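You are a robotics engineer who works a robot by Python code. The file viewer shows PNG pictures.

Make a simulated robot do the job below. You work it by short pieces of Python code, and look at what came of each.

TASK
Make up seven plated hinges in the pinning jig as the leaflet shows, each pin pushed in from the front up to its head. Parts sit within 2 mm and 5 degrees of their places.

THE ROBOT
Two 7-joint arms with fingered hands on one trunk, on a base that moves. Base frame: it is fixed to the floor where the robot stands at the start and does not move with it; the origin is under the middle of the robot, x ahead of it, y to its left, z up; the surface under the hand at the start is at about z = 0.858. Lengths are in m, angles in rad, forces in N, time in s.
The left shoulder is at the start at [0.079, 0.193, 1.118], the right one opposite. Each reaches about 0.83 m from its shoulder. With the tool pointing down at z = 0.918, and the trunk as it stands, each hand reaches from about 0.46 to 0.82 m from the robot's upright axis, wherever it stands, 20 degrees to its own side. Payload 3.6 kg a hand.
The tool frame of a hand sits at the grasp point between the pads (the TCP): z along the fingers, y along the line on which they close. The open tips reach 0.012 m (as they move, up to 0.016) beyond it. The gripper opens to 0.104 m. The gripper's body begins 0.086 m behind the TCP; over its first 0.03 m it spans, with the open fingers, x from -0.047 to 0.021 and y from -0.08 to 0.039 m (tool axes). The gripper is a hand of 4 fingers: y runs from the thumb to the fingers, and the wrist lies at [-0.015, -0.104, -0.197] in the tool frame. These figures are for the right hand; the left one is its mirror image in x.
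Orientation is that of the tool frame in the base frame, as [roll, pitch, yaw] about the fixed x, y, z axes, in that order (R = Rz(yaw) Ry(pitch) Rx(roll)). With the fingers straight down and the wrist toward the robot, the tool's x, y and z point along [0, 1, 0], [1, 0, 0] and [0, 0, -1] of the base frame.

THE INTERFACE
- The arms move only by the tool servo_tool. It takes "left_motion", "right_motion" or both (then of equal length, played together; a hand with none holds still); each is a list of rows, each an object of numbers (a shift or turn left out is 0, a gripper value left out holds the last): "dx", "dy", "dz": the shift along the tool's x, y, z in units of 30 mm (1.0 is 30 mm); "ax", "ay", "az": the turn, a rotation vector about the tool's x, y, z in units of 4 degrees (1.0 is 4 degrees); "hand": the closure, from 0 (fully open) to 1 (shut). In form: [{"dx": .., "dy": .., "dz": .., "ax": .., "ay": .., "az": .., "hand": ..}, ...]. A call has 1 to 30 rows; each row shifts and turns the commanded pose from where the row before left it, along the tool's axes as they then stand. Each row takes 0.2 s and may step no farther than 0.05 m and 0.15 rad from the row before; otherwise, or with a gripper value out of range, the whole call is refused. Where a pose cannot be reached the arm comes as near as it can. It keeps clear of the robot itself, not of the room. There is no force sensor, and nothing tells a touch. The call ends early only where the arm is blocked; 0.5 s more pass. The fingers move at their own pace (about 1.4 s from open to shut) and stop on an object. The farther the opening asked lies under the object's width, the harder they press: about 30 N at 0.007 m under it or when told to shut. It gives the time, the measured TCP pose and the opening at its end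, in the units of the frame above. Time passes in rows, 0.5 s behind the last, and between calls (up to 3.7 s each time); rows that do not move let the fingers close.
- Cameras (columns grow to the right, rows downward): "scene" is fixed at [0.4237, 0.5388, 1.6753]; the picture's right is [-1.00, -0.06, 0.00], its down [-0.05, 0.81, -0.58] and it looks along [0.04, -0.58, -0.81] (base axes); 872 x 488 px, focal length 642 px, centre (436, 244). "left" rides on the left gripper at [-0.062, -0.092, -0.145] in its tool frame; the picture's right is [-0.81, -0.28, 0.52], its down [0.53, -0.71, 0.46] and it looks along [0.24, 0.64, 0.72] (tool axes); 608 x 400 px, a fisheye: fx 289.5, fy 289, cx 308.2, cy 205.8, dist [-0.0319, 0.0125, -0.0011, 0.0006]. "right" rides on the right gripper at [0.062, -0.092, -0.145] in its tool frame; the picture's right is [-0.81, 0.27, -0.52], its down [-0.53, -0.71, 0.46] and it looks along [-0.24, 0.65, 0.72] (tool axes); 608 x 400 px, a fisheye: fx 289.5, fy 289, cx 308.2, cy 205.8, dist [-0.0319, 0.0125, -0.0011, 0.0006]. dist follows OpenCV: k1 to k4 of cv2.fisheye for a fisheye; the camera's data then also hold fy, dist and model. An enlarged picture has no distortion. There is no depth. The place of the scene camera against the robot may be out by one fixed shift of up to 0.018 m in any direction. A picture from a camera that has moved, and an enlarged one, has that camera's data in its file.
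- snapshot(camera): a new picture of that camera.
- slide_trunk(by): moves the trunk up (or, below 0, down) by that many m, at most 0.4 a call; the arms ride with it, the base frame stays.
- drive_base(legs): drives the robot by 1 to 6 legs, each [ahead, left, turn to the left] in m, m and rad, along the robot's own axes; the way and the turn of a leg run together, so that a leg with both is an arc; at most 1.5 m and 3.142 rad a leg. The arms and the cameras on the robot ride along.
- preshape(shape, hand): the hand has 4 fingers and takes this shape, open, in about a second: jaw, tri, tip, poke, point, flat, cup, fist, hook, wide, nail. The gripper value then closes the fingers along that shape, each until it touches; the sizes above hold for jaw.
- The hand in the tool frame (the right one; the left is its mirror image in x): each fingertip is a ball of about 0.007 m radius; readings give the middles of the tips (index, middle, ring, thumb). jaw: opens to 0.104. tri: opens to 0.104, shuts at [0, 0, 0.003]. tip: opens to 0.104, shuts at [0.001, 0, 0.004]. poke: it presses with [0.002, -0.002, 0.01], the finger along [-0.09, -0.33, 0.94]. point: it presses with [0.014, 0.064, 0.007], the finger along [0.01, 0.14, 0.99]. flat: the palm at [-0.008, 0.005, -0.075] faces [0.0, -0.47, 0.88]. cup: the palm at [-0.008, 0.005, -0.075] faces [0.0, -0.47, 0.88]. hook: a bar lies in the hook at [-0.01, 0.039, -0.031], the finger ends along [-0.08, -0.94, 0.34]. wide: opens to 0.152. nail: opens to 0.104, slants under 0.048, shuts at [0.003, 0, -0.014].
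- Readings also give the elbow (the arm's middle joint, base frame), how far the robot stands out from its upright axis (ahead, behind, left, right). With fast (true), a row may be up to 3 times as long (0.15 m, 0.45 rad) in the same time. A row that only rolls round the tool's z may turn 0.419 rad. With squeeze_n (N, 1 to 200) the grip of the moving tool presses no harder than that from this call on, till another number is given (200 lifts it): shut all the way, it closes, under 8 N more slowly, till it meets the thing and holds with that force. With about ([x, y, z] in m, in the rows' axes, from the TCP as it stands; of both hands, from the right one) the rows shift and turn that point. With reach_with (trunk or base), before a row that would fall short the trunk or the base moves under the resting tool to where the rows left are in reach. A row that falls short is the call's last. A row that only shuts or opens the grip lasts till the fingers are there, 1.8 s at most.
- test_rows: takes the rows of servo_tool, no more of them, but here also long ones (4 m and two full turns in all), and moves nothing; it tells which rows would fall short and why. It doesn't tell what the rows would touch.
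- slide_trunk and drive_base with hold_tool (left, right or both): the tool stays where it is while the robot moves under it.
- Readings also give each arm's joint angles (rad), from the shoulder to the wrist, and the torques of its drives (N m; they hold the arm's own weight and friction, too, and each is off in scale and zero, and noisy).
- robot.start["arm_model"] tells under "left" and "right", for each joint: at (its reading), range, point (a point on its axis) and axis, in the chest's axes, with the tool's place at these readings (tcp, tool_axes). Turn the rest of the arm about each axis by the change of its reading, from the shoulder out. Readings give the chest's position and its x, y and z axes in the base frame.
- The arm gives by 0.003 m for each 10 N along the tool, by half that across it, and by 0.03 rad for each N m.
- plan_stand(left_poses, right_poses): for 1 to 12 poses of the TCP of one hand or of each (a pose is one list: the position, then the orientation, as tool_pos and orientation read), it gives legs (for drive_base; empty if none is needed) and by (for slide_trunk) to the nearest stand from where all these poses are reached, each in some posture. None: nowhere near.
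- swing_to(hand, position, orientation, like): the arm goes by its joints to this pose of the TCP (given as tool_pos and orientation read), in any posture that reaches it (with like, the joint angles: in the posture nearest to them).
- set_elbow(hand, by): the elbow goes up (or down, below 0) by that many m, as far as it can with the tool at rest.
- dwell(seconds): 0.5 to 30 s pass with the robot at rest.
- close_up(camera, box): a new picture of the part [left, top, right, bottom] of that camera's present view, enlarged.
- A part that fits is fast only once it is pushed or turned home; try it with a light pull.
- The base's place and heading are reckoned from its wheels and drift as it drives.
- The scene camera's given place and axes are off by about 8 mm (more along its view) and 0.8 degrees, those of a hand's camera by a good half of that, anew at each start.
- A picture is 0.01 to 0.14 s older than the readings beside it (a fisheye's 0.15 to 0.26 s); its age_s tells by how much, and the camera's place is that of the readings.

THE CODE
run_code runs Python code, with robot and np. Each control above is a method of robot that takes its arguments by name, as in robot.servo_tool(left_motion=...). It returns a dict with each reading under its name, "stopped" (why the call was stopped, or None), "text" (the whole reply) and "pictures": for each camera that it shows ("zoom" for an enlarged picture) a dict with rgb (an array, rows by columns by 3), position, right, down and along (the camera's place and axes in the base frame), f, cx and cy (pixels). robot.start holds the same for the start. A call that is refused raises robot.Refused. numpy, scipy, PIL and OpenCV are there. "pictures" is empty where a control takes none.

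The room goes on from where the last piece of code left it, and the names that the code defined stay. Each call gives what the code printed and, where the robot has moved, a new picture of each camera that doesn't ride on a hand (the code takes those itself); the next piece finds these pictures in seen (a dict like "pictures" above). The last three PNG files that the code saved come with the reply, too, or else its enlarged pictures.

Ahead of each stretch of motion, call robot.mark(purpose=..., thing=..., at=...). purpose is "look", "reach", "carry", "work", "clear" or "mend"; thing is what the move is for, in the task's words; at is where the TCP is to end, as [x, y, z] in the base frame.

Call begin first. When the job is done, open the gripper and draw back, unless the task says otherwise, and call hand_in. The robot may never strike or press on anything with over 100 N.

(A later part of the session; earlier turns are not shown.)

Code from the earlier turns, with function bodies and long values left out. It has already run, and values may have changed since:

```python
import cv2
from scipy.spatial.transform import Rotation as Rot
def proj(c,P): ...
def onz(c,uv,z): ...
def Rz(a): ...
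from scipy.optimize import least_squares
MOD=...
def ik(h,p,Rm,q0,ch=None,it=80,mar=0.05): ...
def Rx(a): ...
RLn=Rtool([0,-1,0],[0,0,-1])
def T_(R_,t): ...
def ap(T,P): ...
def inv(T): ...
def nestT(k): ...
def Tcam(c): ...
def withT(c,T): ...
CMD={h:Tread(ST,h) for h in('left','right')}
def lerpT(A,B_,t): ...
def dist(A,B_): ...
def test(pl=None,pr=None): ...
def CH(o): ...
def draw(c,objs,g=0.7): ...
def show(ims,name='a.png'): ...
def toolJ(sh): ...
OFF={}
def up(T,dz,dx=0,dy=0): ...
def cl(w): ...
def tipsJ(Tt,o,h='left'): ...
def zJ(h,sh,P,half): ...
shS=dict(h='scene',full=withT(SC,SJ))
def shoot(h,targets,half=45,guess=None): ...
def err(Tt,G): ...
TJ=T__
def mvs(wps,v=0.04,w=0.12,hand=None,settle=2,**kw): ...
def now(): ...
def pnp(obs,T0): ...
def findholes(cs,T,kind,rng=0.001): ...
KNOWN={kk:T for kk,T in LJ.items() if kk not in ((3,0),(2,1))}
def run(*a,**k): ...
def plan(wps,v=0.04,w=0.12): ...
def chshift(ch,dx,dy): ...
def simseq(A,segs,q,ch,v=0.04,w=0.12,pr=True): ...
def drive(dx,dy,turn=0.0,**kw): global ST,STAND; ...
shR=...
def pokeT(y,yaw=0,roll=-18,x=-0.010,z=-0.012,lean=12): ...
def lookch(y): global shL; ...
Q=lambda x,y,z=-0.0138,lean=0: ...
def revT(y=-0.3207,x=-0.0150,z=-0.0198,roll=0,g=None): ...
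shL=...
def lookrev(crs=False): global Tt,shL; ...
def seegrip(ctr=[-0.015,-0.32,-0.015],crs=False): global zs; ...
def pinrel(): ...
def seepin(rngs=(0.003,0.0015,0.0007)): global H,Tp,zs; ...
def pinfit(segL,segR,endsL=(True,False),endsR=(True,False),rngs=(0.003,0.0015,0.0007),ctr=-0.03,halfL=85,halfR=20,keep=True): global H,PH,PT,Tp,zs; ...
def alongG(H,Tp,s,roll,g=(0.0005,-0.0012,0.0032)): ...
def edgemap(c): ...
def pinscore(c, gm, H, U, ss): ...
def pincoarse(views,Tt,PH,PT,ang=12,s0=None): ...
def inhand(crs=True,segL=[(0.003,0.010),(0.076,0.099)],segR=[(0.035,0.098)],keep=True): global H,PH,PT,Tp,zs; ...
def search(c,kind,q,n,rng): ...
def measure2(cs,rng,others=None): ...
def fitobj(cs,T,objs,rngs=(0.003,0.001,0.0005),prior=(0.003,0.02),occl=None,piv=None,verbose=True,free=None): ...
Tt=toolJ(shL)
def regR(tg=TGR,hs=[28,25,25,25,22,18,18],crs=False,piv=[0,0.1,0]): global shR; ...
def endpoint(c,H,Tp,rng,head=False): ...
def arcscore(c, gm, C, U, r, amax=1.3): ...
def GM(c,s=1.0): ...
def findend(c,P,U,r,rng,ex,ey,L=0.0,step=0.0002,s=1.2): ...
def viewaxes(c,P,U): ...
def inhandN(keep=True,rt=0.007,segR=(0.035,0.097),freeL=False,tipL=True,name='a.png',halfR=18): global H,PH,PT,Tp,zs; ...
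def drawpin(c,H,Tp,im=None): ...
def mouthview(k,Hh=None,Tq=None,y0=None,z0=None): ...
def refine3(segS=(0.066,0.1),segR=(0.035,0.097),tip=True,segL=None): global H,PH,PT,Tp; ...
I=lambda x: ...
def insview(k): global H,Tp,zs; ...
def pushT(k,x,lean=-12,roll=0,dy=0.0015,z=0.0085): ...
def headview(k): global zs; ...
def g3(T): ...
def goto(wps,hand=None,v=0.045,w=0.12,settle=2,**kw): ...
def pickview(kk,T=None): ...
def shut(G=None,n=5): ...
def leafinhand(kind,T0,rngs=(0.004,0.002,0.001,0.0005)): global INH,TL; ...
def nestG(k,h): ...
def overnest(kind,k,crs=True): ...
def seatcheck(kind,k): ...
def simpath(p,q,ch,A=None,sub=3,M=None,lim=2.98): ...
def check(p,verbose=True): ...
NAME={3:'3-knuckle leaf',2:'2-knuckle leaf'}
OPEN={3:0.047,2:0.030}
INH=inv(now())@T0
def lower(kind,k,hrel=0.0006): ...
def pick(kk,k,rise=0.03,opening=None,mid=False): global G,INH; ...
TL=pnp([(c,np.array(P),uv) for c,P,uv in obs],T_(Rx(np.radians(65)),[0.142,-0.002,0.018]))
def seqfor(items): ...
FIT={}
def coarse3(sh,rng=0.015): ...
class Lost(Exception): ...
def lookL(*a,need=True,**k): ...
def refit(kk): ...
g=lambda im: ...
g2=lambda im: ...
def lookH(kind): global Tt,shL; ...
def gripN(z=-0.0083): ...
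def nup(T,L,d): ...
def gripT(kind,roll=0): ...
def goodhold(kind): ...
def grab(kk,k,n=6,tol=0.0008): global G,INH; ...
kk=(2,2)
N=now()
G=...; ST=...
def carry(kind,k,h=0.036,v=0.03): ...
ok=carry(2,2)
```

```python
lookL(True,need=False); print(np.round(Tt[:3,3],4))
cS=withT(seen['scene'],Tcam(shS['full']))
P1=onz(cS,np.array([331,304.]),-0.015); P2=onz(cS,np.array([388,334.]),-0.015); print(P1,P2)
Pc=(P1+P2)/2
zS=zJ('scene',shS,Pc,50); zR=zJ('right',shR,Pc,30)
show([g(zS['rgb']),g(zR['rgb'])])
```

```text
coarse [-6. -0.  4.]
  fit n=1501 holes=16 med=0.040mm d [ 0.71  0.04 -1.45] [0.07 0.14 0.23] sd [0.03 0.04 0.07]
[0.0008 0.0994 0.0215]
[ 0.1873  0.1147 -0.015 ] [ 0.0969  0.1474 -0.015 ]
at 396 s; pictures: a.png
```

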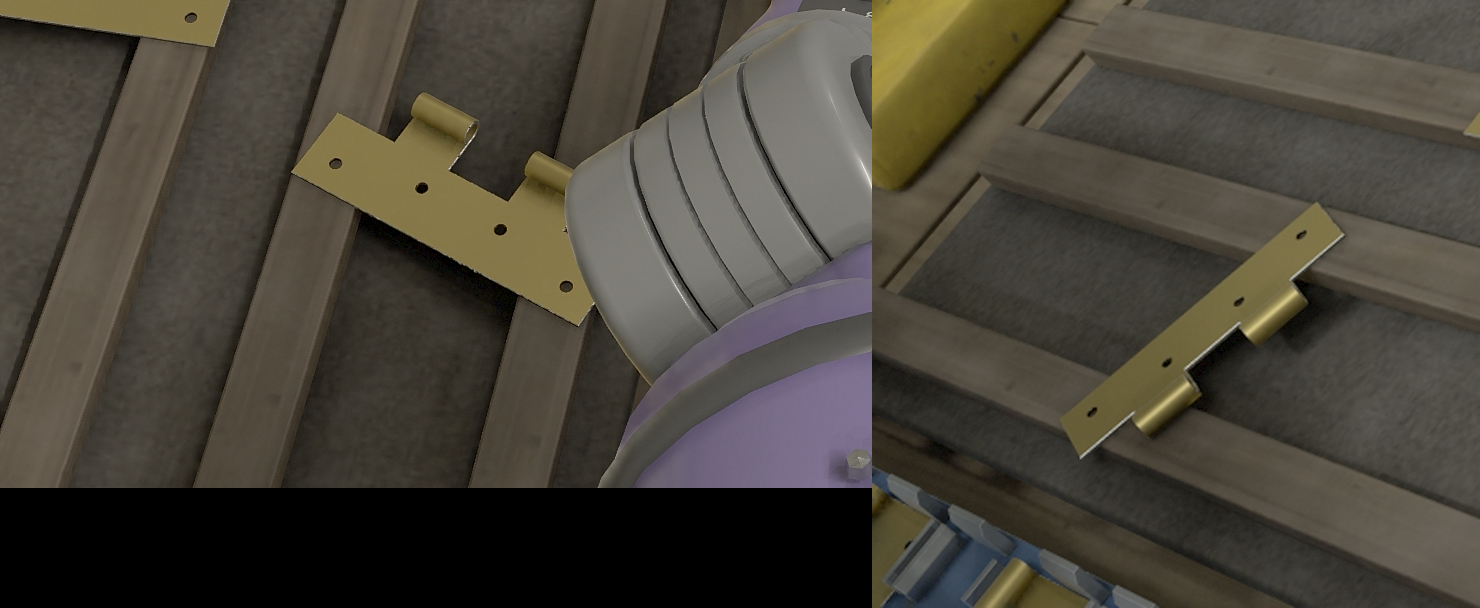

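```python
obs=[(zS,[0.0497,0.0363,0.0015],(292,172)),(zS,[0.0497,0.0131,0.0015],(338,113)),(zS,[-0.0497,0.0363,0.0015],(579,325)),(zR,[0.0497,0.0363,0.0015],(445,203)),(zR,[-0.0497,0.0131,0.0015],(209,457)),(zR,[-0.0497,0.0363,0.0015],(188,418))]
T1=pnp([(c,np.array(P),uv) for c,P,uv in obs],T_(Rz(-0.35),[0.13,0.1,-0.016]))
T1=fitobj([zR,zS],T1,[(2,np.eye(4))],(0.001,0.0006),prior=(0.002,0.03),piv=[0,0.018,0]); print(np.round(T1,4))
KNOWN[(2,2)]=T_(Rz(np.arctan2(T1[1,0],T1[0,0])),[T1[0,3],T1[1,3],-0.016])
XO=-0.0135
def gripT(kind,roll=0):
    G3=T_(Rx(np.radians(2.0))@RLn,[0.0,-0.0163,0.0058])
    return G3 if kind==3 else T_(Rz(np.pi),[XO,0,0])@G3
print(np.round(MOD['left']['rng'],2))
q0=np.array(ST['left_joint angles']); N=now()
def yawed(T,a,p): return T_(Rz(np.radians(a))@T[:3,:3],p)
for dx,dy in [(0,0),(0,-0.15),(0,-0.3),(-0.04,-0.15),(-0.04,-0.3),(0,-0.45)]:
    ch=chshift(CH(ST),dx,dy); print(dx,dy)
    A=up(N,0.04); q,e=ik('left',(TJ@A)[:3,3],(TJ@A)[:3,:3],q0,ch,mar=0.05)
    G=KNOWN[(2,2)]@gripT(2)
    segs=[('turn',[yawed(A,-60,[0.03,0.1,0.07]),yawed(A,-120,[0.07,0.11,0.07]),up(G,0.06)])]+seqfor([((2,2),2),((2,3),3),((2,4),4),((2,5),5),((2,6),6)])
    r=simseq(A,segs,q,ch,pr=(dx==0 and dy in(0,-0.3)))
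    print('  ',' '.join('%s:%.0f/%.0f/%.1f'%(x[0],x[1]*1000,x[2]*1000,x[3]) for x in r))
```

```text
pnp 1.5082161244533836
  fit n=292 holes=4 med=0.027mm d [-0.05  0.15  0.54] [-0.54 -0.32 -0.01] sd [0.04 0.03 0.04]
[[ 0.9374  0.3483  0.0019  0.1302]
 [-0.3483  0.9374  0.0035  0.0985]
 [-0.0005 -0.004   1.     -0.0156]
 [ 0.      0.      0.      1.    ]]
[[-1.15  2.97]
 [-0.4   2.57]
 [-2.57  2.57]
 [ 0.03  2.51]
 [-2.86  2.86]
 [-2.01  2.01]
 [-3.    3.  ]]
0 0
   turn     err 0.0002 clr 0.181 marg 0.01 [ 2.03  0.44 -1.93  2.08 -1.87  1.84 -0.31] elb [0.06 0.31 0.34]
   pk22     err 0.0001 clr 0.136 marg 0.19 [ 1.92  0.4  -2.01  2.   -2.    1.76 -0.29] elb [0.06 0.3  0.31]
   n2       err 0.0002 clr 0.149 marg 0.04 [ 1.88  0.33 -1.84  2.34 -1.58  1.97  0.47] elb [0.07 0.27 0.3 ]
   pk23     err 0.0001 clr 0.140 marg 0.04 [ 1.84  0.01 -1.89  1.05 -1.84  1.75 -0.53] elb [0.08 0.17 0.29]
   n3       err 0.0001 clr 0.152 marg 0.01 [ 1.83  0.05 -1.78  2.11 -1.51  2.    0.52] elb [0.08 0.19 0.29]
   pk24     err 0.0001 clr 0.140 marg 0.01 [ 1.8  -0.24 -1.89  0.73 -1.82  1.77 -0.6 ] elb [0.06 0.1  0.28]
   n4       err 0.0001 clr 0.152 marg 0.01 [ 1.83 -0.21 -1.76  1.81 -1.48  2.    0.48] elb [0.07 0.1  0.29]
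   pk25     err 0.0231 clr 0.141 marg 0.01 [ 1.63 -0.39 -1.44  0.55 -2.34  1.88 -0.68] elb [0.04 0.05 0.25]
   n5       err 0.0198 clr 0.153 marg 0.01 [ 1.8  -0.39 -1.73  1.54 -1.52  2.    0.38] elb [0.05 0.05 0.28]
   pk26     err 0.0691 clr 0.152 marg 0.01 [ 1.76 -0.39 -1.79  0.7  -1.89  1.74 -0.48] elb [0.04 0.05 0.27]
   n6       err 0.0799 clr 0.156 marg 0.01 [ 1.68 -0.39 -1.61  1.49 -1.7   2.    0.29] elb [0.04 0.05 0.25]
   turn:0/181/0.0 pk22:0/136/0.2 n2:0/149/0.0 pk23:0/140/0.0 n3:0/152/0.0 pk24:0/140/0.0 n4:0/152/0.0 pk25:23/141/0.0 n5:20/153/0.0 pk26:69/152/0.0 n6:80/156/0.0
0 -0.15
   turn:0/189/0.0 pk22:0/136/0.3 n2:15/149/0.0 pk23:6/140/0.0 n3:0/152/0.0 pk24:0/140/0.0 n4:0/152/0.0 pk25:0/140/0.0 n5:0/152/0.0 pk26:0/140/0.0 n6:0/152/0.0
0 -0.3
   turn     err 0.0002 clr 0.189 marg 0.01 [ 2.25  1.34 -2.18  2.1  -2.26  1.5  -1.1 ] elb [-0.15  0.19  0.35]
   pk22     err 0.0001 clr 0.136 marg 0.33 [ 2.11  1.27 -2.24  2.02 -2.35  1.37 -0.97] elb [-0.13  0.18  0.33]
   n2       err 0.0001 clr 0.149 marg 0.03 [ 2.22  1.61 -2.21  2.48 -2.28  1.81 -0.7 ] elb [-0.23  0.2   0.32]
   pk23     err 0.0001 clr 0.140 marg 0.07 [ 1.98  0.7  -2.08  1.35 -1.95  1.46 -0.83] elb [0.02 0.08 0.32]
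   n3       err 0.0158 clr 0.152 marg 0.01 [ 1.72  1.25 -1.72  2.5  -2.1   2.   -0.34] elb [-0.12  0.18  0.3 ]
   pk24     err 0.0066 clr 0.140 marg 0.01 [ 1.75  0.63 -1.68  1.39 -2.15  1.73 -0.79] elb [0.02 0.06 0.27]
   n4       err 0.0124 clr 0.152 marg 0.01 [ 1.89  0.85 -1.91  2.5  -1.84  2.    0.11] elb [-0.01  0.11  0.31]
   pk25     err 0.0033 clr 0.140 marg 0.01 [ 1.86  0.45 -1.87  1.36 -1.97  1.7  -0.64] elb [0.05 0.01 0.29]
   n5       err 0.0001 clr 0.152 marg 0.01 [ 1.87  0.5  -1.86  2.44 -1.67  2.    0.4 ] elb [0.05 0.02 0.3 ]
   pk26     err 0.0001 clr 0.140 marg 0.01 [ 1.86  0.27 -1.88  1.27 -1.9   1.73 -0.56] elb [ 0.07 -0.04  0.29]
   n6       err 0.0001 clr 0.152 marg 0.01 [ 1.84  0.19 -1.8   2.24 -1.55  2.    0.51] elb [ 0.07 -0.07  0.29]
   turn:0/189/0.0 pk22:0/136/0.3 n2:0/149/0.0 pk23:0/140/0.1 n3:16/152/0.0 pk24:7/140/0.0 n4:12/152/0.0 pk25:3/140/0.0 n5:0/152/0.0 pk26:0/140/0.0 n6:0/152/0.0
-0.04 -0.15
   turn:0/188/0.0 pk22:0/136/0.4 n2:0/149/0.1 pk23:0/140/0.1 n3:0/152/0.1 pk24:0/140/0.1 n4:0/152/0.0 pk25:0/140/0.1 n5:0/152/0.0 pk26:6/141/0.0 n6:4/153/0.0
-0.04 -0.3
   turn:0/189/0.0 pk22:0/136/0.3 n2:0/149/0.2 pk23:0/140/0.2 n3:0/152/0.1 pk24:0/140/0.1 n4:0/152/0.1 pk25:0/140/0.1 n5:0/152/0.1 pk26:0/140/0.1 n6:0/152/0.1
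0 -0.45
   turn:0/189/0.0 pk22:0/136/0.1 n2:0/149/0.1 pk23:0/140/0.2 n3:0/152/0.1 pk24:0/140/0.1 n4:2/152/0.0 pk25:0/140/0.0 n5:17/152/0.0 pk26:8/140/0.0 n6:8/152/0.0
at 396 s; pictures: none, as the robot has not moved
```

```python
for dx,dy in [(-0.04,-0.3),(-0.06,-0.3),(-0.06,-0.36),(-0.08,-0.33),(-0.05,-0.4),(-0.07,-0.4)]:
    ch=chshift(CH(ST),dx,dy)
    A=up(N,0.04); q,e=ik('left',(TJ@A)[:3,3],(TJ@A)[:3,:3],q0,ch,mar=0.05)
    G=KNOWN[(2,2)]@gripT(2)
    segs=[('turn',[yawed(A,-60,[0.03,0.1,0.07]),yawed(A,-120,[0.07,0.11,0.07]),up(G,0.06)])]+seqfor([((2,2),2),((2,3),3),((2,4),4),((2,5),5),((2,6),6)])
    r=simseq(A,segs,q,ch,pr=False)
    print(dx,dy,' '.join('%s:%.0f/%.2f/j4=%.1f'%(x[0],x[1]*1000,x[3],x[4][3]) for x in r))
def lviews(kind,T):
    if kind==3: return [zJ('left',shL,ap(T,[-0.012,-0.016,0]),80),zJ('left',shL,ap(T,[-0.033,-0.018,0]),50)]
    return [zJ('left',shL,ap(T,[0.004,0.016,0]),80),zJ('left',shL,ap(T,[0.031,0.018,0]),55)]
def second(kind,T): return draw(zJ('scene',shS,ap(T,[0,0.018,0.003]),42),[(kind,T,(0,255,0))])
def refit(kk):
    T=KNOWN[kk]; T2=fitobj(lviews(kk[0],T),T,[(kk[0],np.eye(4))],(0.003,0.0015,0.0008,0.0005),prior=(0.003,0.003,0.001,0.003,0.003,0.03),piv=[0,0.018,0])
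    if FIT['holes']<2: raise Lost('leaf fit lost %s'%FIT)
    KNOWN[kk]=T2
def pickview(kk,T=None):
    T=KNOWN[kk] if T is None else T
    show([draw(lviews(2,T)[0],[(2,T,(0,255,0))]),second(2,T)]); print('  tips in leaf',np.round(ap(inv(T),tipsJ(Tt,ST))[[0,1,3]]*1000,1).tolist())
def leafinhand(kind,T0,rngs=(0.004,0.002,0.001,0.0005)):
    global TL,INH
    zt=lviews(kind,T0); TL=fitobj(zt,T0,[(kind,np.eye(4))],rngs,prior=(0.003,0.05),piv=[0,0.018,0]); INH=inv(Tt)@TL; keep=dict(FIT)
    print('  tool in leaf',np.round(inv(INH)[:3,3]*1000,2),np.round(np.degrees(Rot.from_matrix(inv(INH)[:3,:3]@(Rz(np.pi)@RLn).T).as_rotvec()),2),'tips',np.round(ap(inv(TL),tipsJ(Tt,ST))[[0,1,3]]*1000,1).tolist())
    show([draw(zt[0],[(kind,TL,(0,255,0))]),second(kind,TL)])
def goodhold(kind):
    n=len(findholes(lviews(kind,TL)[:1],TL,kind,0.0005)); w=ST['left_grip_width']; print('  holes',n,'width',w); return n>=2 and 0.028<w<0.041
```

```text
-0.04 -0.3 turn:0/0.01/j4=1.9 pk22:0/0.35/j4=1.9 n2:0/0.16/j4=2.4 pk23:0/0.20/j4=1.1 n3:0/0.07/j4=2.4 pk24:0/0.12/j4=1.1 n4:0/0.08/j4=2.4 pk25:0/0.13/j4=1.1 n5:0/0.13/j4=2.3 pk26:0/0.14/j4=1.0 n6:0/0.10/j4=2.1
-0.06 -0.3 turn:0/0.01/j4=1.9 pk22:0/0.34/j4=1.8 n2:0/0.22/j4=2.3 pk23:0/0.27/j4=0.9 n3:0/0.14/j4=2.4 pk24:0/0.19/j4=1.0 n4:0/0.15/j4=2.4 pk25:0/0.19/j4=0.9 n5:0/0.16/j4=2.3 pk26:0/0.16/j4=0.8 n6:0/0.12/j4=2.1
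-0.06 -0.36 turn:0/0.01/j4=1.8 pk22:0/0.26/j4=1.7 n2:0/0.24/j4=2.2 pk23:0/0.28/j4=0.8 n3:0/0.19/j4=2.3 pk24:0/0.23/j4=1.0 n4:0/0.13/j4=2.4 pk25:0/0.18/j4=1.0 n5:0/0.17/j4=2.3 pk26:0/0.22/j4=0.9 n6:0/0.22/j4=2.2
-0.08 -0.33 turn:0/0.01/j4=1.7 pk22:0/0.28/j4=1.7 n2:0/0.24/j4=2.2 pk23:0/0.27/j4=0.7 n3:0/0.23/j4=2.3 pk24:0/0.28/j4=0.8 n4:0/0.21/j4=2.3 pk25:0/0.26/j4=0.8 n5:0/0.24/j4=2.2 pk26:0/0.25/j4=0.7 n6:0/0.21/j4=2.1
-0.05 -0.4 turn:0/0.01/j4=1.7 pk22:0/0.17/j4=1.6 n2:0/0.17/j4=2.1 pk23:0/0.19/j4=0.8 n3:0/0.10/j4=2.3 pk24:0/0.14/j4=1.0 n4:0/0.11/j4=2.4 pk25:0/0.16/j4=1.1 n5:0/0.11/j4=2.4 pk26:0/0.15/j4=1.0 n6:0/0.20/j4=2.3
-0.07 -0.4 turn:0/0.01/j4=1.6 pk22:0/0.04/j4=1.5 n2:0/0.01/j4=2.1 pk23:0/0.04/j4=0.6 n3:0/0.01/j4=2.2 pk24:0/0.04/j4=0.8 n4:0/0.08/j4=2.3 pk25:0/0.11/j4=0.9 n5:0/0.18/j4=2.3 pk26:0/0.23/j4=0.9 n6:0/0.27/j4=2.2
at 396 s; pictures: none, as the robot has not moved
```

```python
N=now(); G=KNOWN[(2,2)]@gripT(2)
robot.mark(purpose='mend',thing=NAME[2],at=ap(OFF['left'],G[:3,3]).tolist())
ok=goto([yawed(up(N,0.04),-25,[0.012,0.1,0.065])],hand=0.048,settle=0)
drive(-0.06,-0.33,hold_tool='left'); print(ST['left_joint angles'],ST['stands out'])
lookL(True,rng=0.021); print(np.round(Tt[:3,3],4)); regR(crs=True)
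A=now(); G=KNOWN[(2,2)]@gripT(2)
wps=[yawed(A,-55,[0.04,0.10,0.07]),yawed(A,-115,[0.085,0.11,0.065]),up(G,0.045),(up(G,0.022),0.015)]
p=plan(wps,0.04,0.14); print(check(p),len(p)); test(pl=p)
```

```text
sim: rows 6 err 0.0002 clear 0.154/0.154 margin 0.18 q [ 1.63  1.06 -1.51  2.19 -1.14  1.08  2.  ]
left t=397.7 J [  8.9425 102.7439  62.2518] err mm [ 0.73 -0.59  1.75] deg [-0.06  0.14 -0.03] w 0.0461 stopped None
stopped None base J [-0.342 -0.334] hd 0.046
[1.627, 1.293, -1.412, 1.236, -0.956, 1.81, 1.021] [0.496, 0.26, 0.611, 0.632]
  coarse [-2. -4.  1.]
  fit n=1660 holes=17 med=0.043mm d [1.28 0.57 0.28] [ 0.12 -0.14  0.08] sd [0.04 0.04 0.08]
[0.012  0.1066 0.0649]
  coarse [ -5. -11.   2.]
  fit n=8476 holes=34 med=0.068mm d [ 0.69  0.17 -2.58] [-0.08  0.03 -0.16] sd [0.02 0.13 0.05]
  sim: rows 25 err 0.0002 clear 0.159/0.159 margin 0.01 q [ 2.17  1.16 -2.24  1.79 -2.22  1.29 -1.12]
True 25
every row is in reach
left fingertips at the last pose, as now bent (base frame): [[0.556, 0.125, 0.893], [0.54, 0.133, 0.893], [0.509, 0.108, 0.953], [0.519, 0.073, 0.896]]
at 405 s; pictures: scene, 2381_zoom.png, 2382_zoom.png, 2383_zoom.png
```

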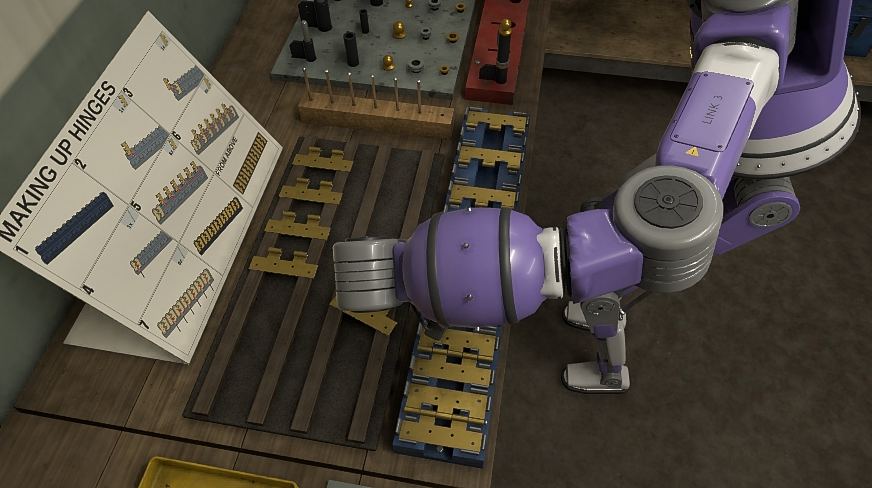

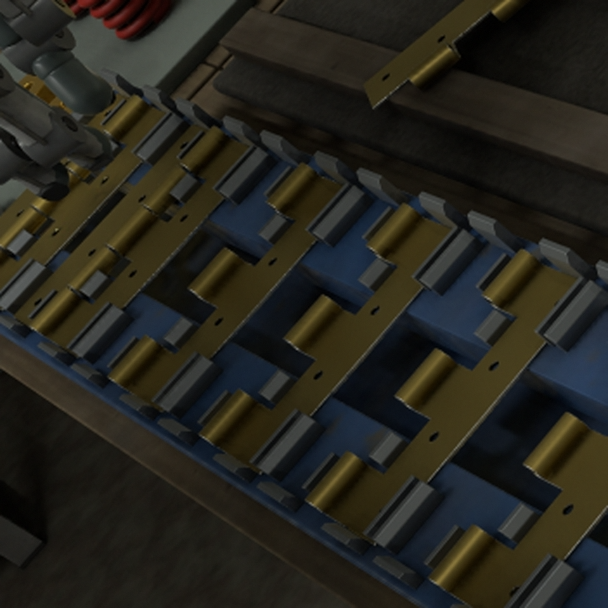

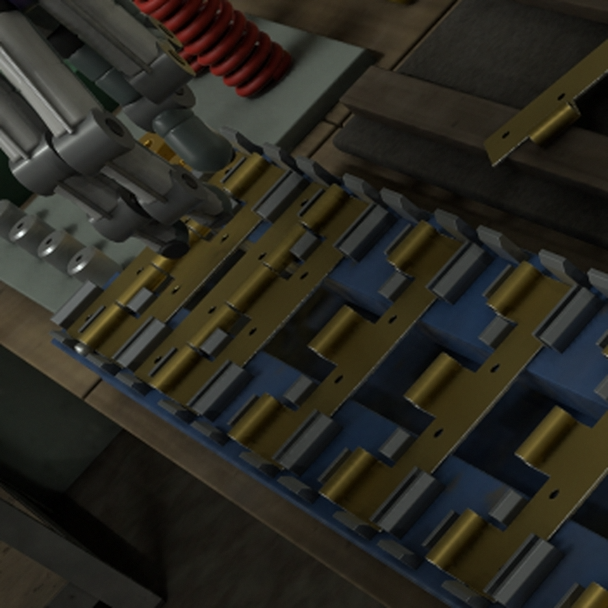

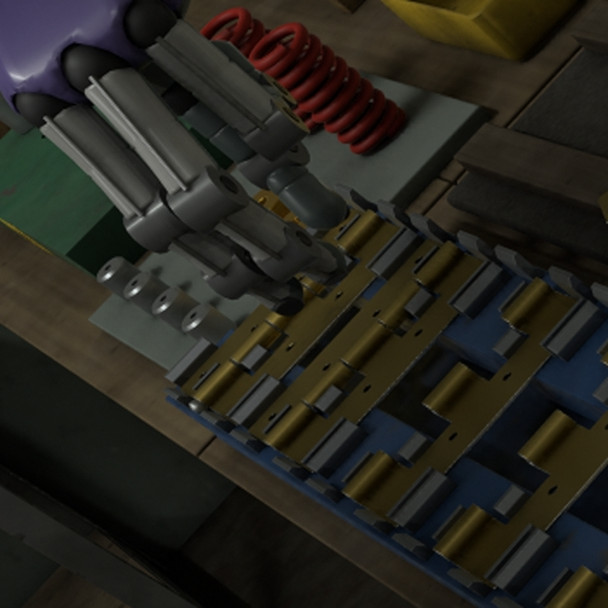

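```python
wps[-1]=(up(G,0.027),0.015); p=plan(wps,0.04,0.14); run(pl=p+[p[-1]]*2); print(ST['left_joint angles'])
c0=robot.snapshot(camera='left')['pictures']['left']; show([cv2.resize(g(c0['rgb']),None,fx=1.6,fy=1.6)],'b.png')
kk=(2,2); lookL(True,rng=0.018,need=False); pickview(kk)
```

```text
left t=410.4 J [119.5664 118.5925  12.7831] err mm [ 0.97 -0.28 -0.79] deg [ 0.19  0.33 -0.06] w 0.0461 stopped None
[2.128, 1.18, -2.161, 1.785, -2.227, 1.321, -1.154]
  coarse [-0. -4. -1.]
  fit n=829 holes=8 med=0.048mm d [-0.01 -0.33 -0.14] [-0.32 -0.48  0.05] sd [0.09 0.11 0.18]
  tips in leaf [[-6.5, 50.9, 28.6], [-23.7, 51.3, 28.6], [-15.2, -11.4, 32.0]]
at 410 s; pictures: scene, b.png, a.png
```

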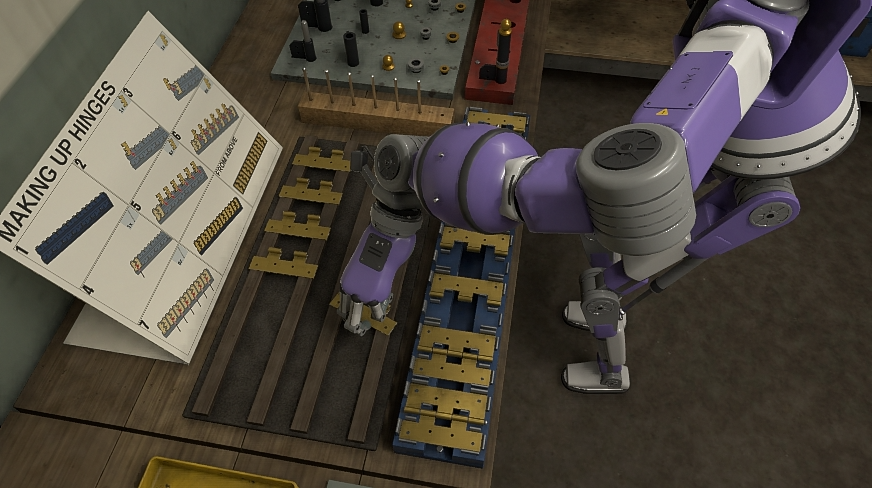

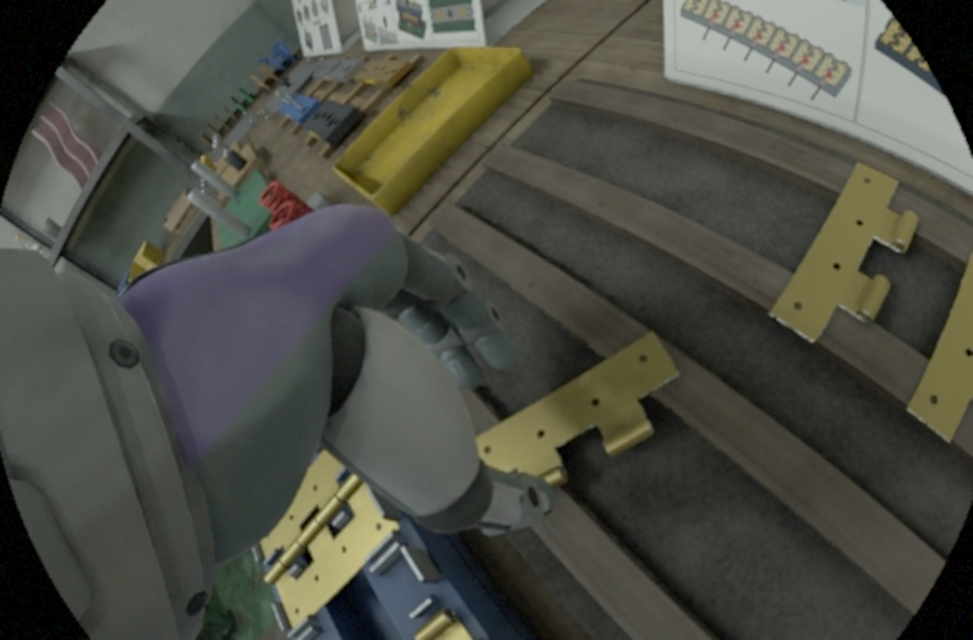

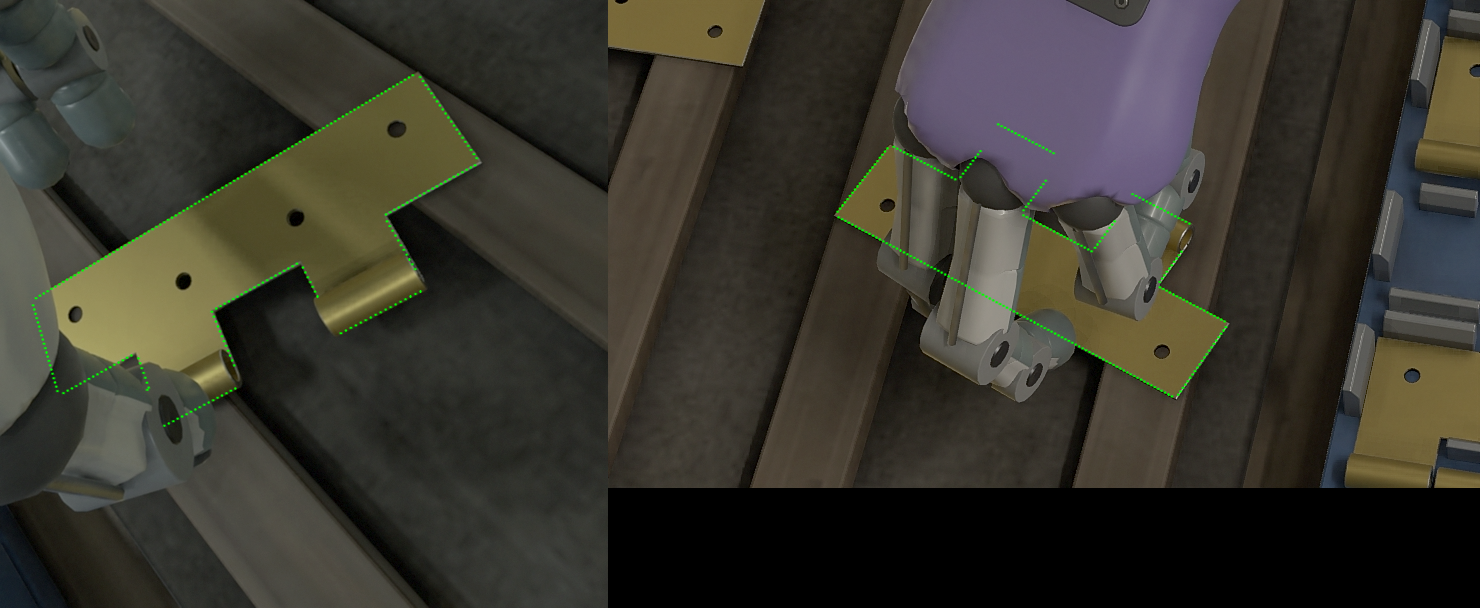

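```python
refit(kk)
XO=0.0165; YAWO=9.0
def gripT(kind,roll=0):
    G3=T_(Rx(np.radians(0.7))@RLn,[0.0,-0.0163,0.0065])
    piv=T_(np.eye(3),[XO,-0.012,0])
    return piv@T_(Rz(np.radians(YAWO)),[0,0,0])@inv(piv)@T_(Rz(np.pi),[XO,0,0])@G3
G=KNOWN[kk]@gripT(2); print(np.round(tipsJ(G,ST)[[0,1,3]]*1000,1)); print(np.round(ap(inv(KNOWN[kk]),tipsJ(G,ST))[[0,1,3]]*1000,1))
zS=zJ('scene',shS,np.array([0.14,0.17,-0.016]),42); im=g(zS['rgb']).copy()
for x in (0.094,0.115,0.169,0.190):
    for y in np.arange(0.12,0.22,0.005): q=proj(zS,np.array([x,y,-0.016])); cv2.circle(im,(int(q[0]),int(q[1])),1,(0,255,0),-1)
show([im])
```

```text
fit n=248 holes=4 med=0.036mm d [ 0.11 -0.08  0.33] [ 0.05  0.06 -0.06] sd [0.06 0.12 0.24]
[[161.5 137.5 -13.8]
 [144.8 141.3 -13.9]
 [140.6  78.1 -11.8]]
[[ 15.7  47.5   1.8]
 [ -1.4  45.3   1.7]
 [ 16.8 -15.4   3.9]]
at 410 s; pictures: a.png
```

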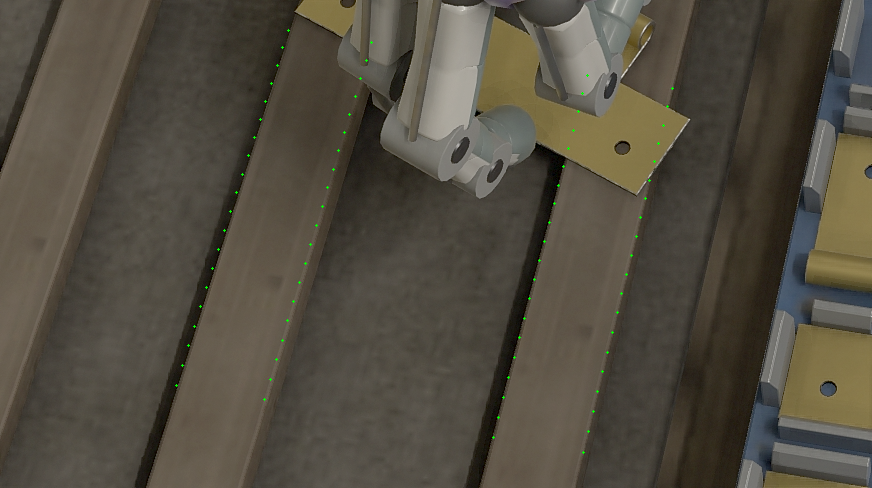

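```python
XO=0.0158
def holdguess(v=True,xo=None):
    return T_(Rz(np.pi),[XO if xo is None else xo,0,0])@(T_(Rx(np.radians(-6.5))@RLn,[0,-0.0148,0.008]) if v else T_(Rx(np.radians(0.7))@RLn,[0,-0.0180,0.0060]))
def lookH(kind,cands=None):
    global shL,Tt
    shL=shoot('left',[ap(now()@INH,[0,0.018,0])],48); shL['Tc']=Tcam(shL['full']); Tt=toolJ(shL); best=None
    for I in cands or [INH]:
        T0=Tt@I; zt=lviews(kind,T0); T=fitobj(zt,T0,[(kind,np.eye(4))],(0.004,0.002,0.001,0.0005),prior=(0.003,0.05),piv=[0,0.018,0],verbose=False); s=FIT['n']+40*FIT['holes']
        if best is None or s>best[0]: best=(s,T)
    leafinhand(kind,best[1],(0.001,0.0005)); print('  w',ST['left_grip_width'])
def grab(kk,k,n=6,tol=0.0008):
    global G,INH,TLAST
    kind=kk[0]
    for it in range(4):
        lookL(); refit(kk); G=KNOWN[kk]@gripT(kind); err(Tt,G); d=Tt[:3,3]-G[:3,3]; print('  tips in leaf',np.round(ap(inv(KNOWN[kk]),tipsJ(Tt,ST))[[0,1,3]]*1000,1).tolist())
        if abs(d[2])>0.005 or abs(d[0])>0.005 or abs(d[1])>0.005 or it==3 and abs(d[2])>0.0013: pickview(kk); print('off at the grip'); return False
        if it==3 or (-0.0013<d[2]<tol and abs(d[0])<0.0015 and abs(d[1])<0.0022 and dist(Tt,G)[1]<0.02): break
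        mvs([up(G,0,*(-0.2*d[:2]))],v=0.003,w=0.04,settle=1)
    run(pl=[CMD['left']]*5,hl=[1.0]+[None]*4,squeeze_n=n); TLAST=T0=KNOWN.pop(kk); INH=inv(now())@T0
    if not 0.03<ST['left_grip_width']<0.042: KNOWN[kk]=T0; lookL(need=False); pickview(kk); print('bad width'); return False
    robot.mark(purpose='carry',thing=NAME[kind],at=ap(OFF['left'],(nestT(k)@inv(INH))[:3,3]).tolist())
    mvs([up(now(),0.014)],v=0.005,settle=2); lookH(kind,[inv(holdguess(True)),inv(holdguess(False))])
    low=ap(TL,[[sx*0.05,y,0] for sx in(-1,1) for y in(0,0.0364)])[:,2].min()
    d,a=dist(inv(INH),holdguess(True)); print('  held: off %.1f mm %.1f deg, lowest corner %.1f over battens'%(d*1000,np.degrees(a),(low+0.016)*1000))
    return goodhold(kind) and d<0.006 and a<0.2 and low>-0.0135
G=KNOWN[kk]@gripT(2)
ok=goto([up(G,0.016),(up(G,0.012),0.007)],v=0.015)
lookL(True,rng=0.009); refit(kk); G=KNOWN[kk]@gripT(2); err(Tt,G)
ok=ok and goto([up(G,0.008),G],v=0.005) and grab(kk,2); print(ok)
```

```text
sim: rows 5 err 0.0001 clear 0.150/0.150 margin 0.41 q [ 2.06  1.03 -2.14  1.65 -2.16  1.37 -0.99]
left t=411.9 J [142.7956 106.8991  -2.4799] err mm [ 1.    1.44 -1.11] deg [-0.27 -0.2  -0.05] w 0.0461 stopped None
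  coarse [-2.  0. -1.]
  fit n=580 holes=5 med=0.039mm d [ 2.04 -0.93  0.66] [ 0.3   0.6  -0.01] sd [0.08 0.1  0.15]
  fit n=165 holes=2 med=0.031mm d [-0.09  0.17 -0.23] [ 0.    0.02 -0.01] sd [0.22 0.36 0.69]
  at [146.43 110.34   3.15] off goal mm [-0.02  0.75 12.57] deg [-0.31 -0.61  0.01]
  sim: rows 5 err 0.0000 clear 0.139/0.139 margin 0.43 q [ 2.02  1.01 -2.14  1.63 -2.17  1.35 -0.98]
left t=413.4 J [143.5164 103.2778 -11.6879] err mm [ 1.37 -1.54  2.26] deg [-0.28 -0.17 -0.09] w 0.0461 stopped None
  fit n=527 holes=4 med=0.053mm d [-0.12  1.42 -1.82] [-0.02  0.3   0.05] sd [0.1  0.14 0.19]
  fit n=128 holes=2 med=0.016mm d [ 0.06 -0.12  0.03] [-0.03 -0.02  0.2 ] sd [0.2  0.32 0.55]
  at [146.57 108.17  -7.59] off goal mm [ 0.08 -1.33  1.79] deg [ 0.06 -0.29 -0.25]
  tips in leaf [[15.7, 46.3, 3.7], [-1.4, 44.1, 3.5], [16.5, -16.7, 5.6]]
left t=414.2 J [142.3346 106.3679 -15.8801] err mm [ 0.49  0.07 -0.16] deg [-0.08  0.08  0.06] w 0.0461 stopped None
  fit n=544 holes=3 med=0.059mm d [0.42 0.3  0.7 ] [ 0.02 -0.24  0.32] sd [0.1  0.14 0.2 ]
  fit n=131 holes=2 med=0.022mm d [ 0.1  -0.11  0.15] [-0.05 -0.01 -0.03] sd [0.21 0.32 0.56]
  at [146.05 109.47 -10.08] off goal mm [-0.5   0.11 -0.85] deg [ 0.03  0.23 -0.29]
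  tips in leaf [[14.6, 47.5, 0.9], [-2.5, 45.2, 0.9], [15.5, -15.5, 3.0]]
left t=415.9 J [142.4457 106.2805 -15.8805] err mm [ 0.59 -0.03 -0.16] deg [-0.08  0.08  0.06] w 0.0365 stopped None
left t=417.8 J [143.8153 106.8161  -0.7819] err mm [1.96 0.39 0.94] deg [-0.08  0.08  0.18] w 0.0049 stopped None
  fit n=47 holes=0 med=0.018mm d [-0.17 -0.58  0.99] [-1.91 -0.08 -0.1 ] sd [0.41 1.15 1.17]
  tool in leaf [16.91 16.04  5.54] [ 6.25  0.22 -6.97] tips [[27.4, 27.6, 2.9], [8.9, 27.2, 3.5], [15.6, 6.6, 1.1]]
  w 0.0049
  held: off 3.0 mm 7.0 deg, lowest corner 11.7 over battens
  holes 0 width 0.0049
False
at 418 s; pictures: scene, a.png
```

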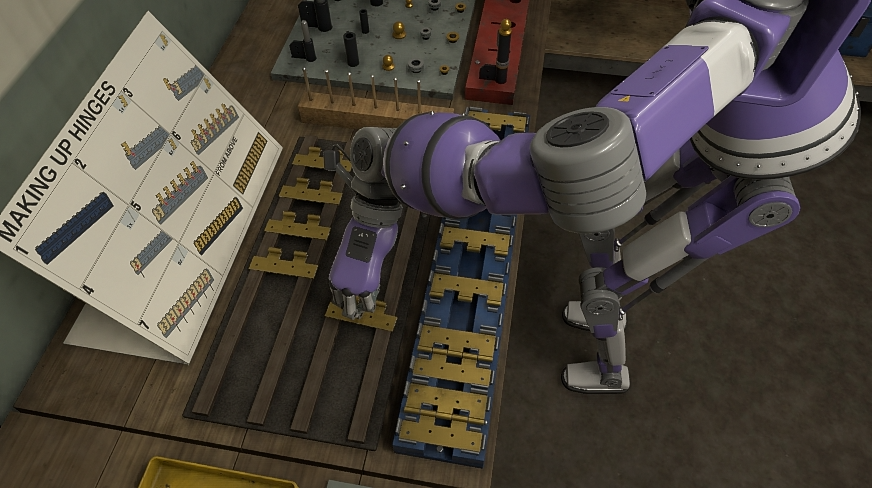

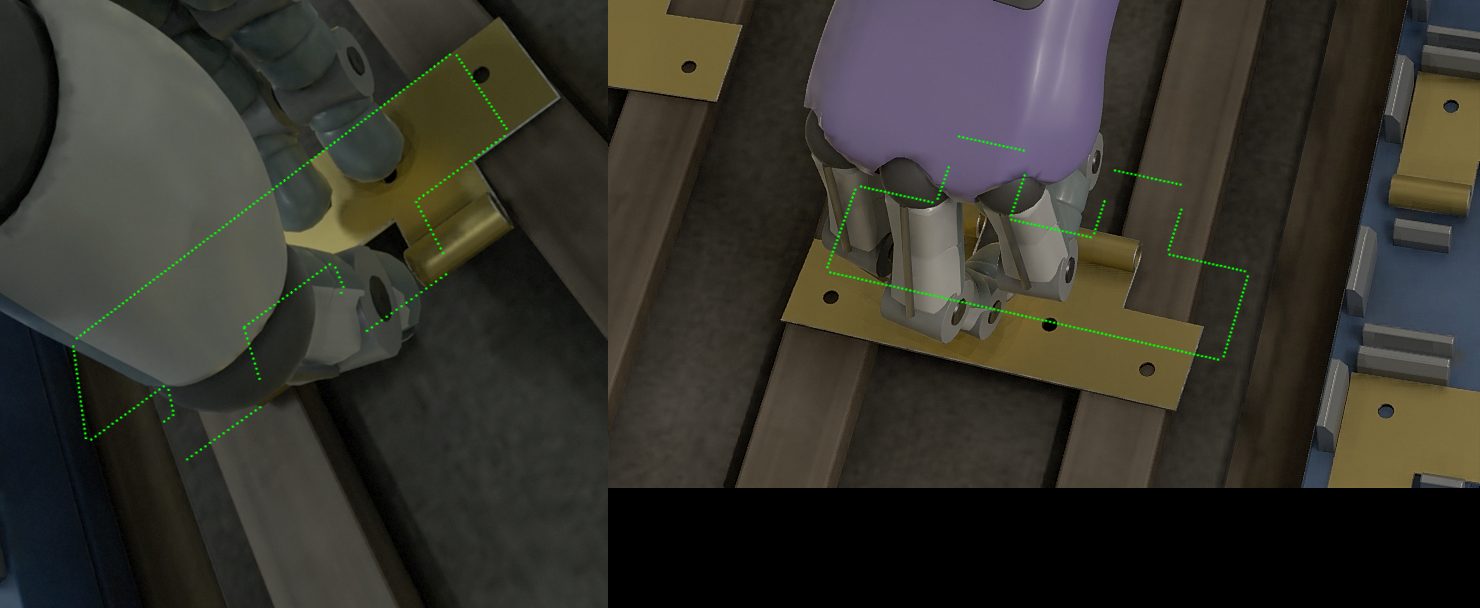

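```python
zS=zJ('scene',shS,np.array([0.145,0.125,-0.016]),42); 
T0=T_(Rz(np.radians(-4)),[0.143,0.10,-0.016])
z0=zJ('scene',shS,ap(TL,[0,0.018,0.003]),42)
obs=[(z0,[0.0497,0.0363,0.0015],(782-608,320)),(z0,[-0.0497,0.0363,0.0015],(1176-608,409)),(z0,[-0.0497,0.0131,0.0015],(1203-608,326)),(z0,[0.0401,0.0277,0.001],(831-608,297)),(z0,[-0.0401,0.0277,0.001],(1147-608,369)),(z0,[-0.0137,0.0217,0.001],(1049-608,324))]
s=least_squares(lambda x:np.concatenate([proj(c,ap(T_(Rz(x[2]),[x[0],x[1],-0.0158]),np.array(P)))-np.array(uv) for c,P,uv in obs]),[0.143,0.1,-0.07]); print(s.x,np.abs(s.fun).max())
KNOWN[kk]=T_(Rz(s.x[2]),[s.x[0],s.x[1],-0.0158]); print('before',np.round(TLAST[:3,3],4),np.degrees(np.arctan2(TLAST[1,0],TLAST[0,0])))
lookL(True,rng=0.006,need=False); refit(kk); print(np.round(KNOWN[kk],4)); pickview(kk); print(np.round(Tt,4))
```

```text
[ 0.1383  0.1026 -0.0759] 1.1542080189541934
before [ 0.1303  0.0983 -0.0157] -20.276865914030836
  coarse [-1.  0. -1.]
  fit n=563 holes=4 med=0.046mm d [ 1.15 -0.86  1.48] [-0.05 -0.22 -0.59] sd [0.09 0.13 0.15]
  fit n=155 holes=1 med=0.029mm d [ 0.16 -0.28  0.51] [ 0.13  0.04 -0.09] sd [0.13 0.59 0.91]
Traceback (most recent call last):
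  File "code243", line 7, in <module>
    lookL(True,rng=0.006,need=False); refit(kk); print(np.round(KNOWN[kk],4)); pickview(kk); print(np.round(Tt,4))
                                      ~~~~~^^^^
  File "code238", line 14, in refit
    if FIT['holes']<2: raise Lost('leaf fit lost %s'%FIT)
                       ^^^^^^^^^^^^^^^^^^^^^^^^^^^^^^^^^^
Lost: leaf fit lost {'n': 155, 'holes': 1, 'sd': array([0.1255, 0.5902, 0.9143]), 'med': np.float64(0.0289545236765579)}
at 418 s; pictures: 2469_zoom.png, 2470_zoom.png, 2471_zoom.png
```

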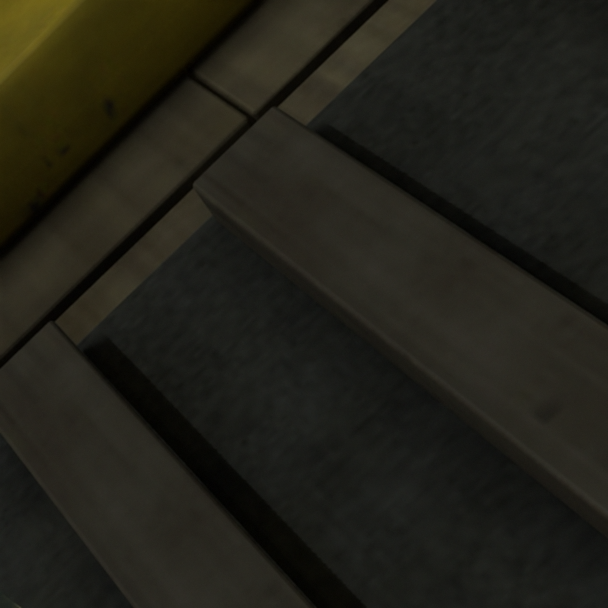

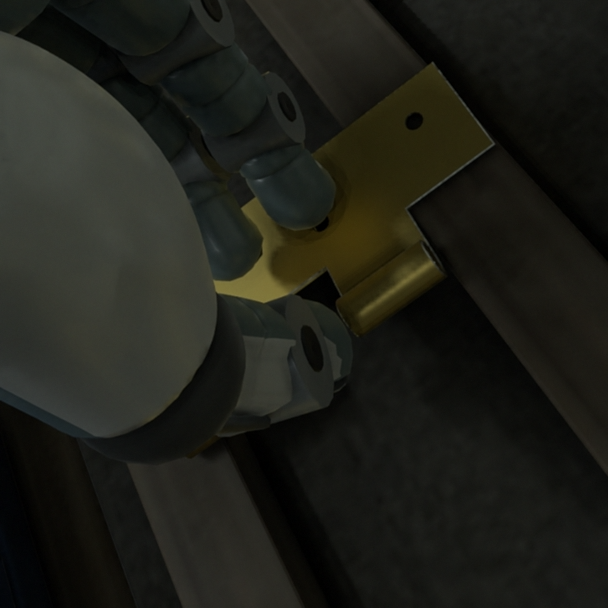

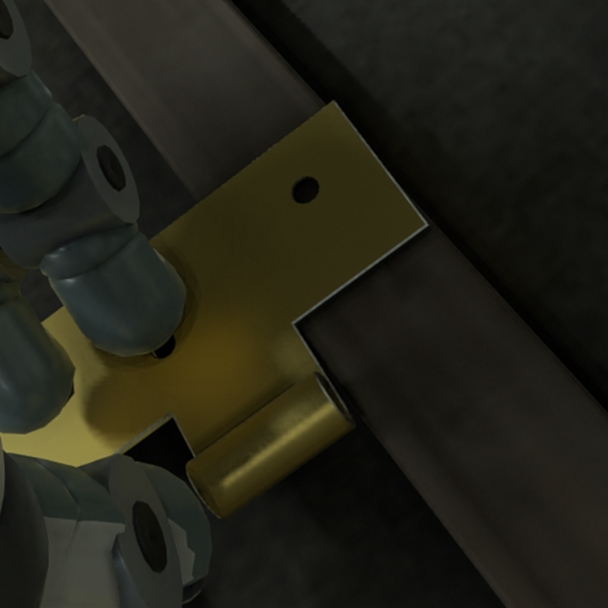

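```python
XO=-0.0142; YAWO=0.0
G=KNOWN[kk]@gripT(2); print(np.round(tipsJ(G,ST)[[0,1,3]]*1000,1))
robot.mark(purpose='mend',thing=NAME[2],at=ap(OFF['left'],G[:3,3]).tolist())
N=now(); p=plan([(up(N,0.005),0.004),up(G,0.019),(up(G,0.0135),0.006)],v=0.008,w=0.05); p+=[p[-1]]*2
run(pl=p,hl=[None,cl(0.048)]+[None]*(len(p)-2))
lookL(True,rng=0.009); refit(kk); G=KNOWN[kk]@gripT(2); err(Tt,G); pickview(kk)
ok=np.abs((Tt[:3,3]-G[:3,3])[:2]).max()<0.005 and goto([up(G,0.008),up(G,-0.0005)],v=0.005) and grab(kk,2); print(ok)
```

```text
[[135.3 131.5 -13.4]
 [116.8 130.3 -12.6]
 [124.5 109.9 -12.6]]
left t=419.7 J [123.7968 115.9008   0.4706] err mm [ 2.41 -0.15  1.42] deg [-0.2  -0.09  0.02] w 0.0476 stopped None
  coarse [-3.  1.  0.]
  fit n=679 holes=3 med=0.052mm d [ 2.25 -0.68  0.58] [0.02 0.03 0.05] sd [0.15 0.14 0.22]
  fit n=202 holes=2 med=0.027mm d [ 0.13 -0.13  0.35] [0.03 0.3  0.04] sd [0.07 0.23 0.38]
  at [126.1  119.56   3.62] off goal mm [ 0.6  -0.17 12.49] deg [-0.08 -0.33 -0.09]
  tips in leaf [[-4.1, 47.9, 14.8], [-22.5, 47.2, 15.2], [-13.5, -16.5, 16.3]]
  sim: rows 5 err 0.0000 clear 0.139/0.139 margin 0.45 q [ 2.02  1.05 -2.12  1.66 -2.15  1.42 -0.9 ]
left t=421.5 J [123.2131 116.4538  -8.5274] err mm [2.46 0.2  5.41] deg [0.53 0.01 0.04] w 0.048 stopped None
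  fit n=507 holes=4 med=0.049mm d [-0.56 -1.07 -3.4 ] [-0.4  -0.04 -0.02] sd [0.13 0.14 0.2 ]
  fit n=190 holes=3 med=0.022mm d [ 0.    0.13 -0.12] [-0.    0.02  0.06] sd [0.07 0.18 0.29]
  at [126.07 120.78  -5.96] off goal mm [0.55 0.93 3.03] deg [ 0.41  0.03 -0.04]
  tips in leaf [[-4.2, 49.0, 5.6], [-22.8, 47.7, 6.6], [-13.6, -15.3, 6.6]]
left t=422.5 J [122.4346 115.3576 -10.528 ] err mm [2.35 0.25 6.44] deg [ 0.82  0.01 -0.05] w 0.0483 stopped None
  fit n=543 holes=4 med=0.049mm d [-0.12 -0.6  -3.68] [-0.64  0.05  0.09] sd [0.12 0.13 0.2 ]
  fit n=188 holes=3 med=0.021mm d [ 0.04 -0.02  0.08] [-0.02 -0.02  0.01] sd [0.06 0.19 0.31]
  at [125.53 120.22  -5.3 ] off goal mm [-0.03  0.39  3.61] deg [ 0.66 -0.03 -0.1 ]
  tips in leaf [[-4.7, 48.5, 6.3], [-23.2, 48.2, 6.6], [-14.1, -15.9, 7.0]]
left t=423.5 J [124.0243 115.5465  -9.9305] err mm [ 3.97  0.78 10.64] deg [ 1.47 -0.09  0.08] w 0.0482 stopped None
  fit n=538 holes=4 med=0.041mm d [-0.89 -0.64 -3.  ] [-0.43 -0.05 -0.13] sd [0.12 0.13 0.18]
  fit n=192 holes=3 med=0.016mm d [-0.    0.07 -0.1 ] [-0.    0.   -0.03] sd [0.06 0.21 0.35]
  at [126.46 120.37  -5.91] off goal mm [0.9  0.46 3.1 ] deg [0.43 0.04 0.16]
  tips in leaf [[-4.0, 48.6, 5.6], [-22.4, 48.3, 6.0], [-13.1, -15.8, 6.7]]
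left t=424.6 J [122.0043 115.6054  -9.1268] err mm [ 3.1   1.58 14.53] deg [ 1.95 -0.16  0.41] w 0.0482 stopped None
  fit n=542 holes=4 med=0.042mm d [-0.49 -0.13 -3.76] [-0.49  0.03 -0.26] sd [0.11 0.13 0.18]
  fit n=186 holes=2 med=0.029mm d [ 0.01 -0.1   0.2 ] [0.01 0.05 0.01] sd [0.07 0.27 0.42]
  at [125.87 119.92  -5.25] off goal mm [0.3  0.12 3.55] deg [ 0.48 -0.08  0.25]
  tips in leaf [[-4.6, 48.3, 6.1], [-21.8, 47.4, 5.8], [-13.6, -16.2, 7.1]]
  tips in leaf [[-4.6, 48.3, 6.1], [-21.8, 47.4, 5.8], [-13.6, -16.2, 7.1]]
off at the grip
False
at 425 s; pictures: scene, a.png
```

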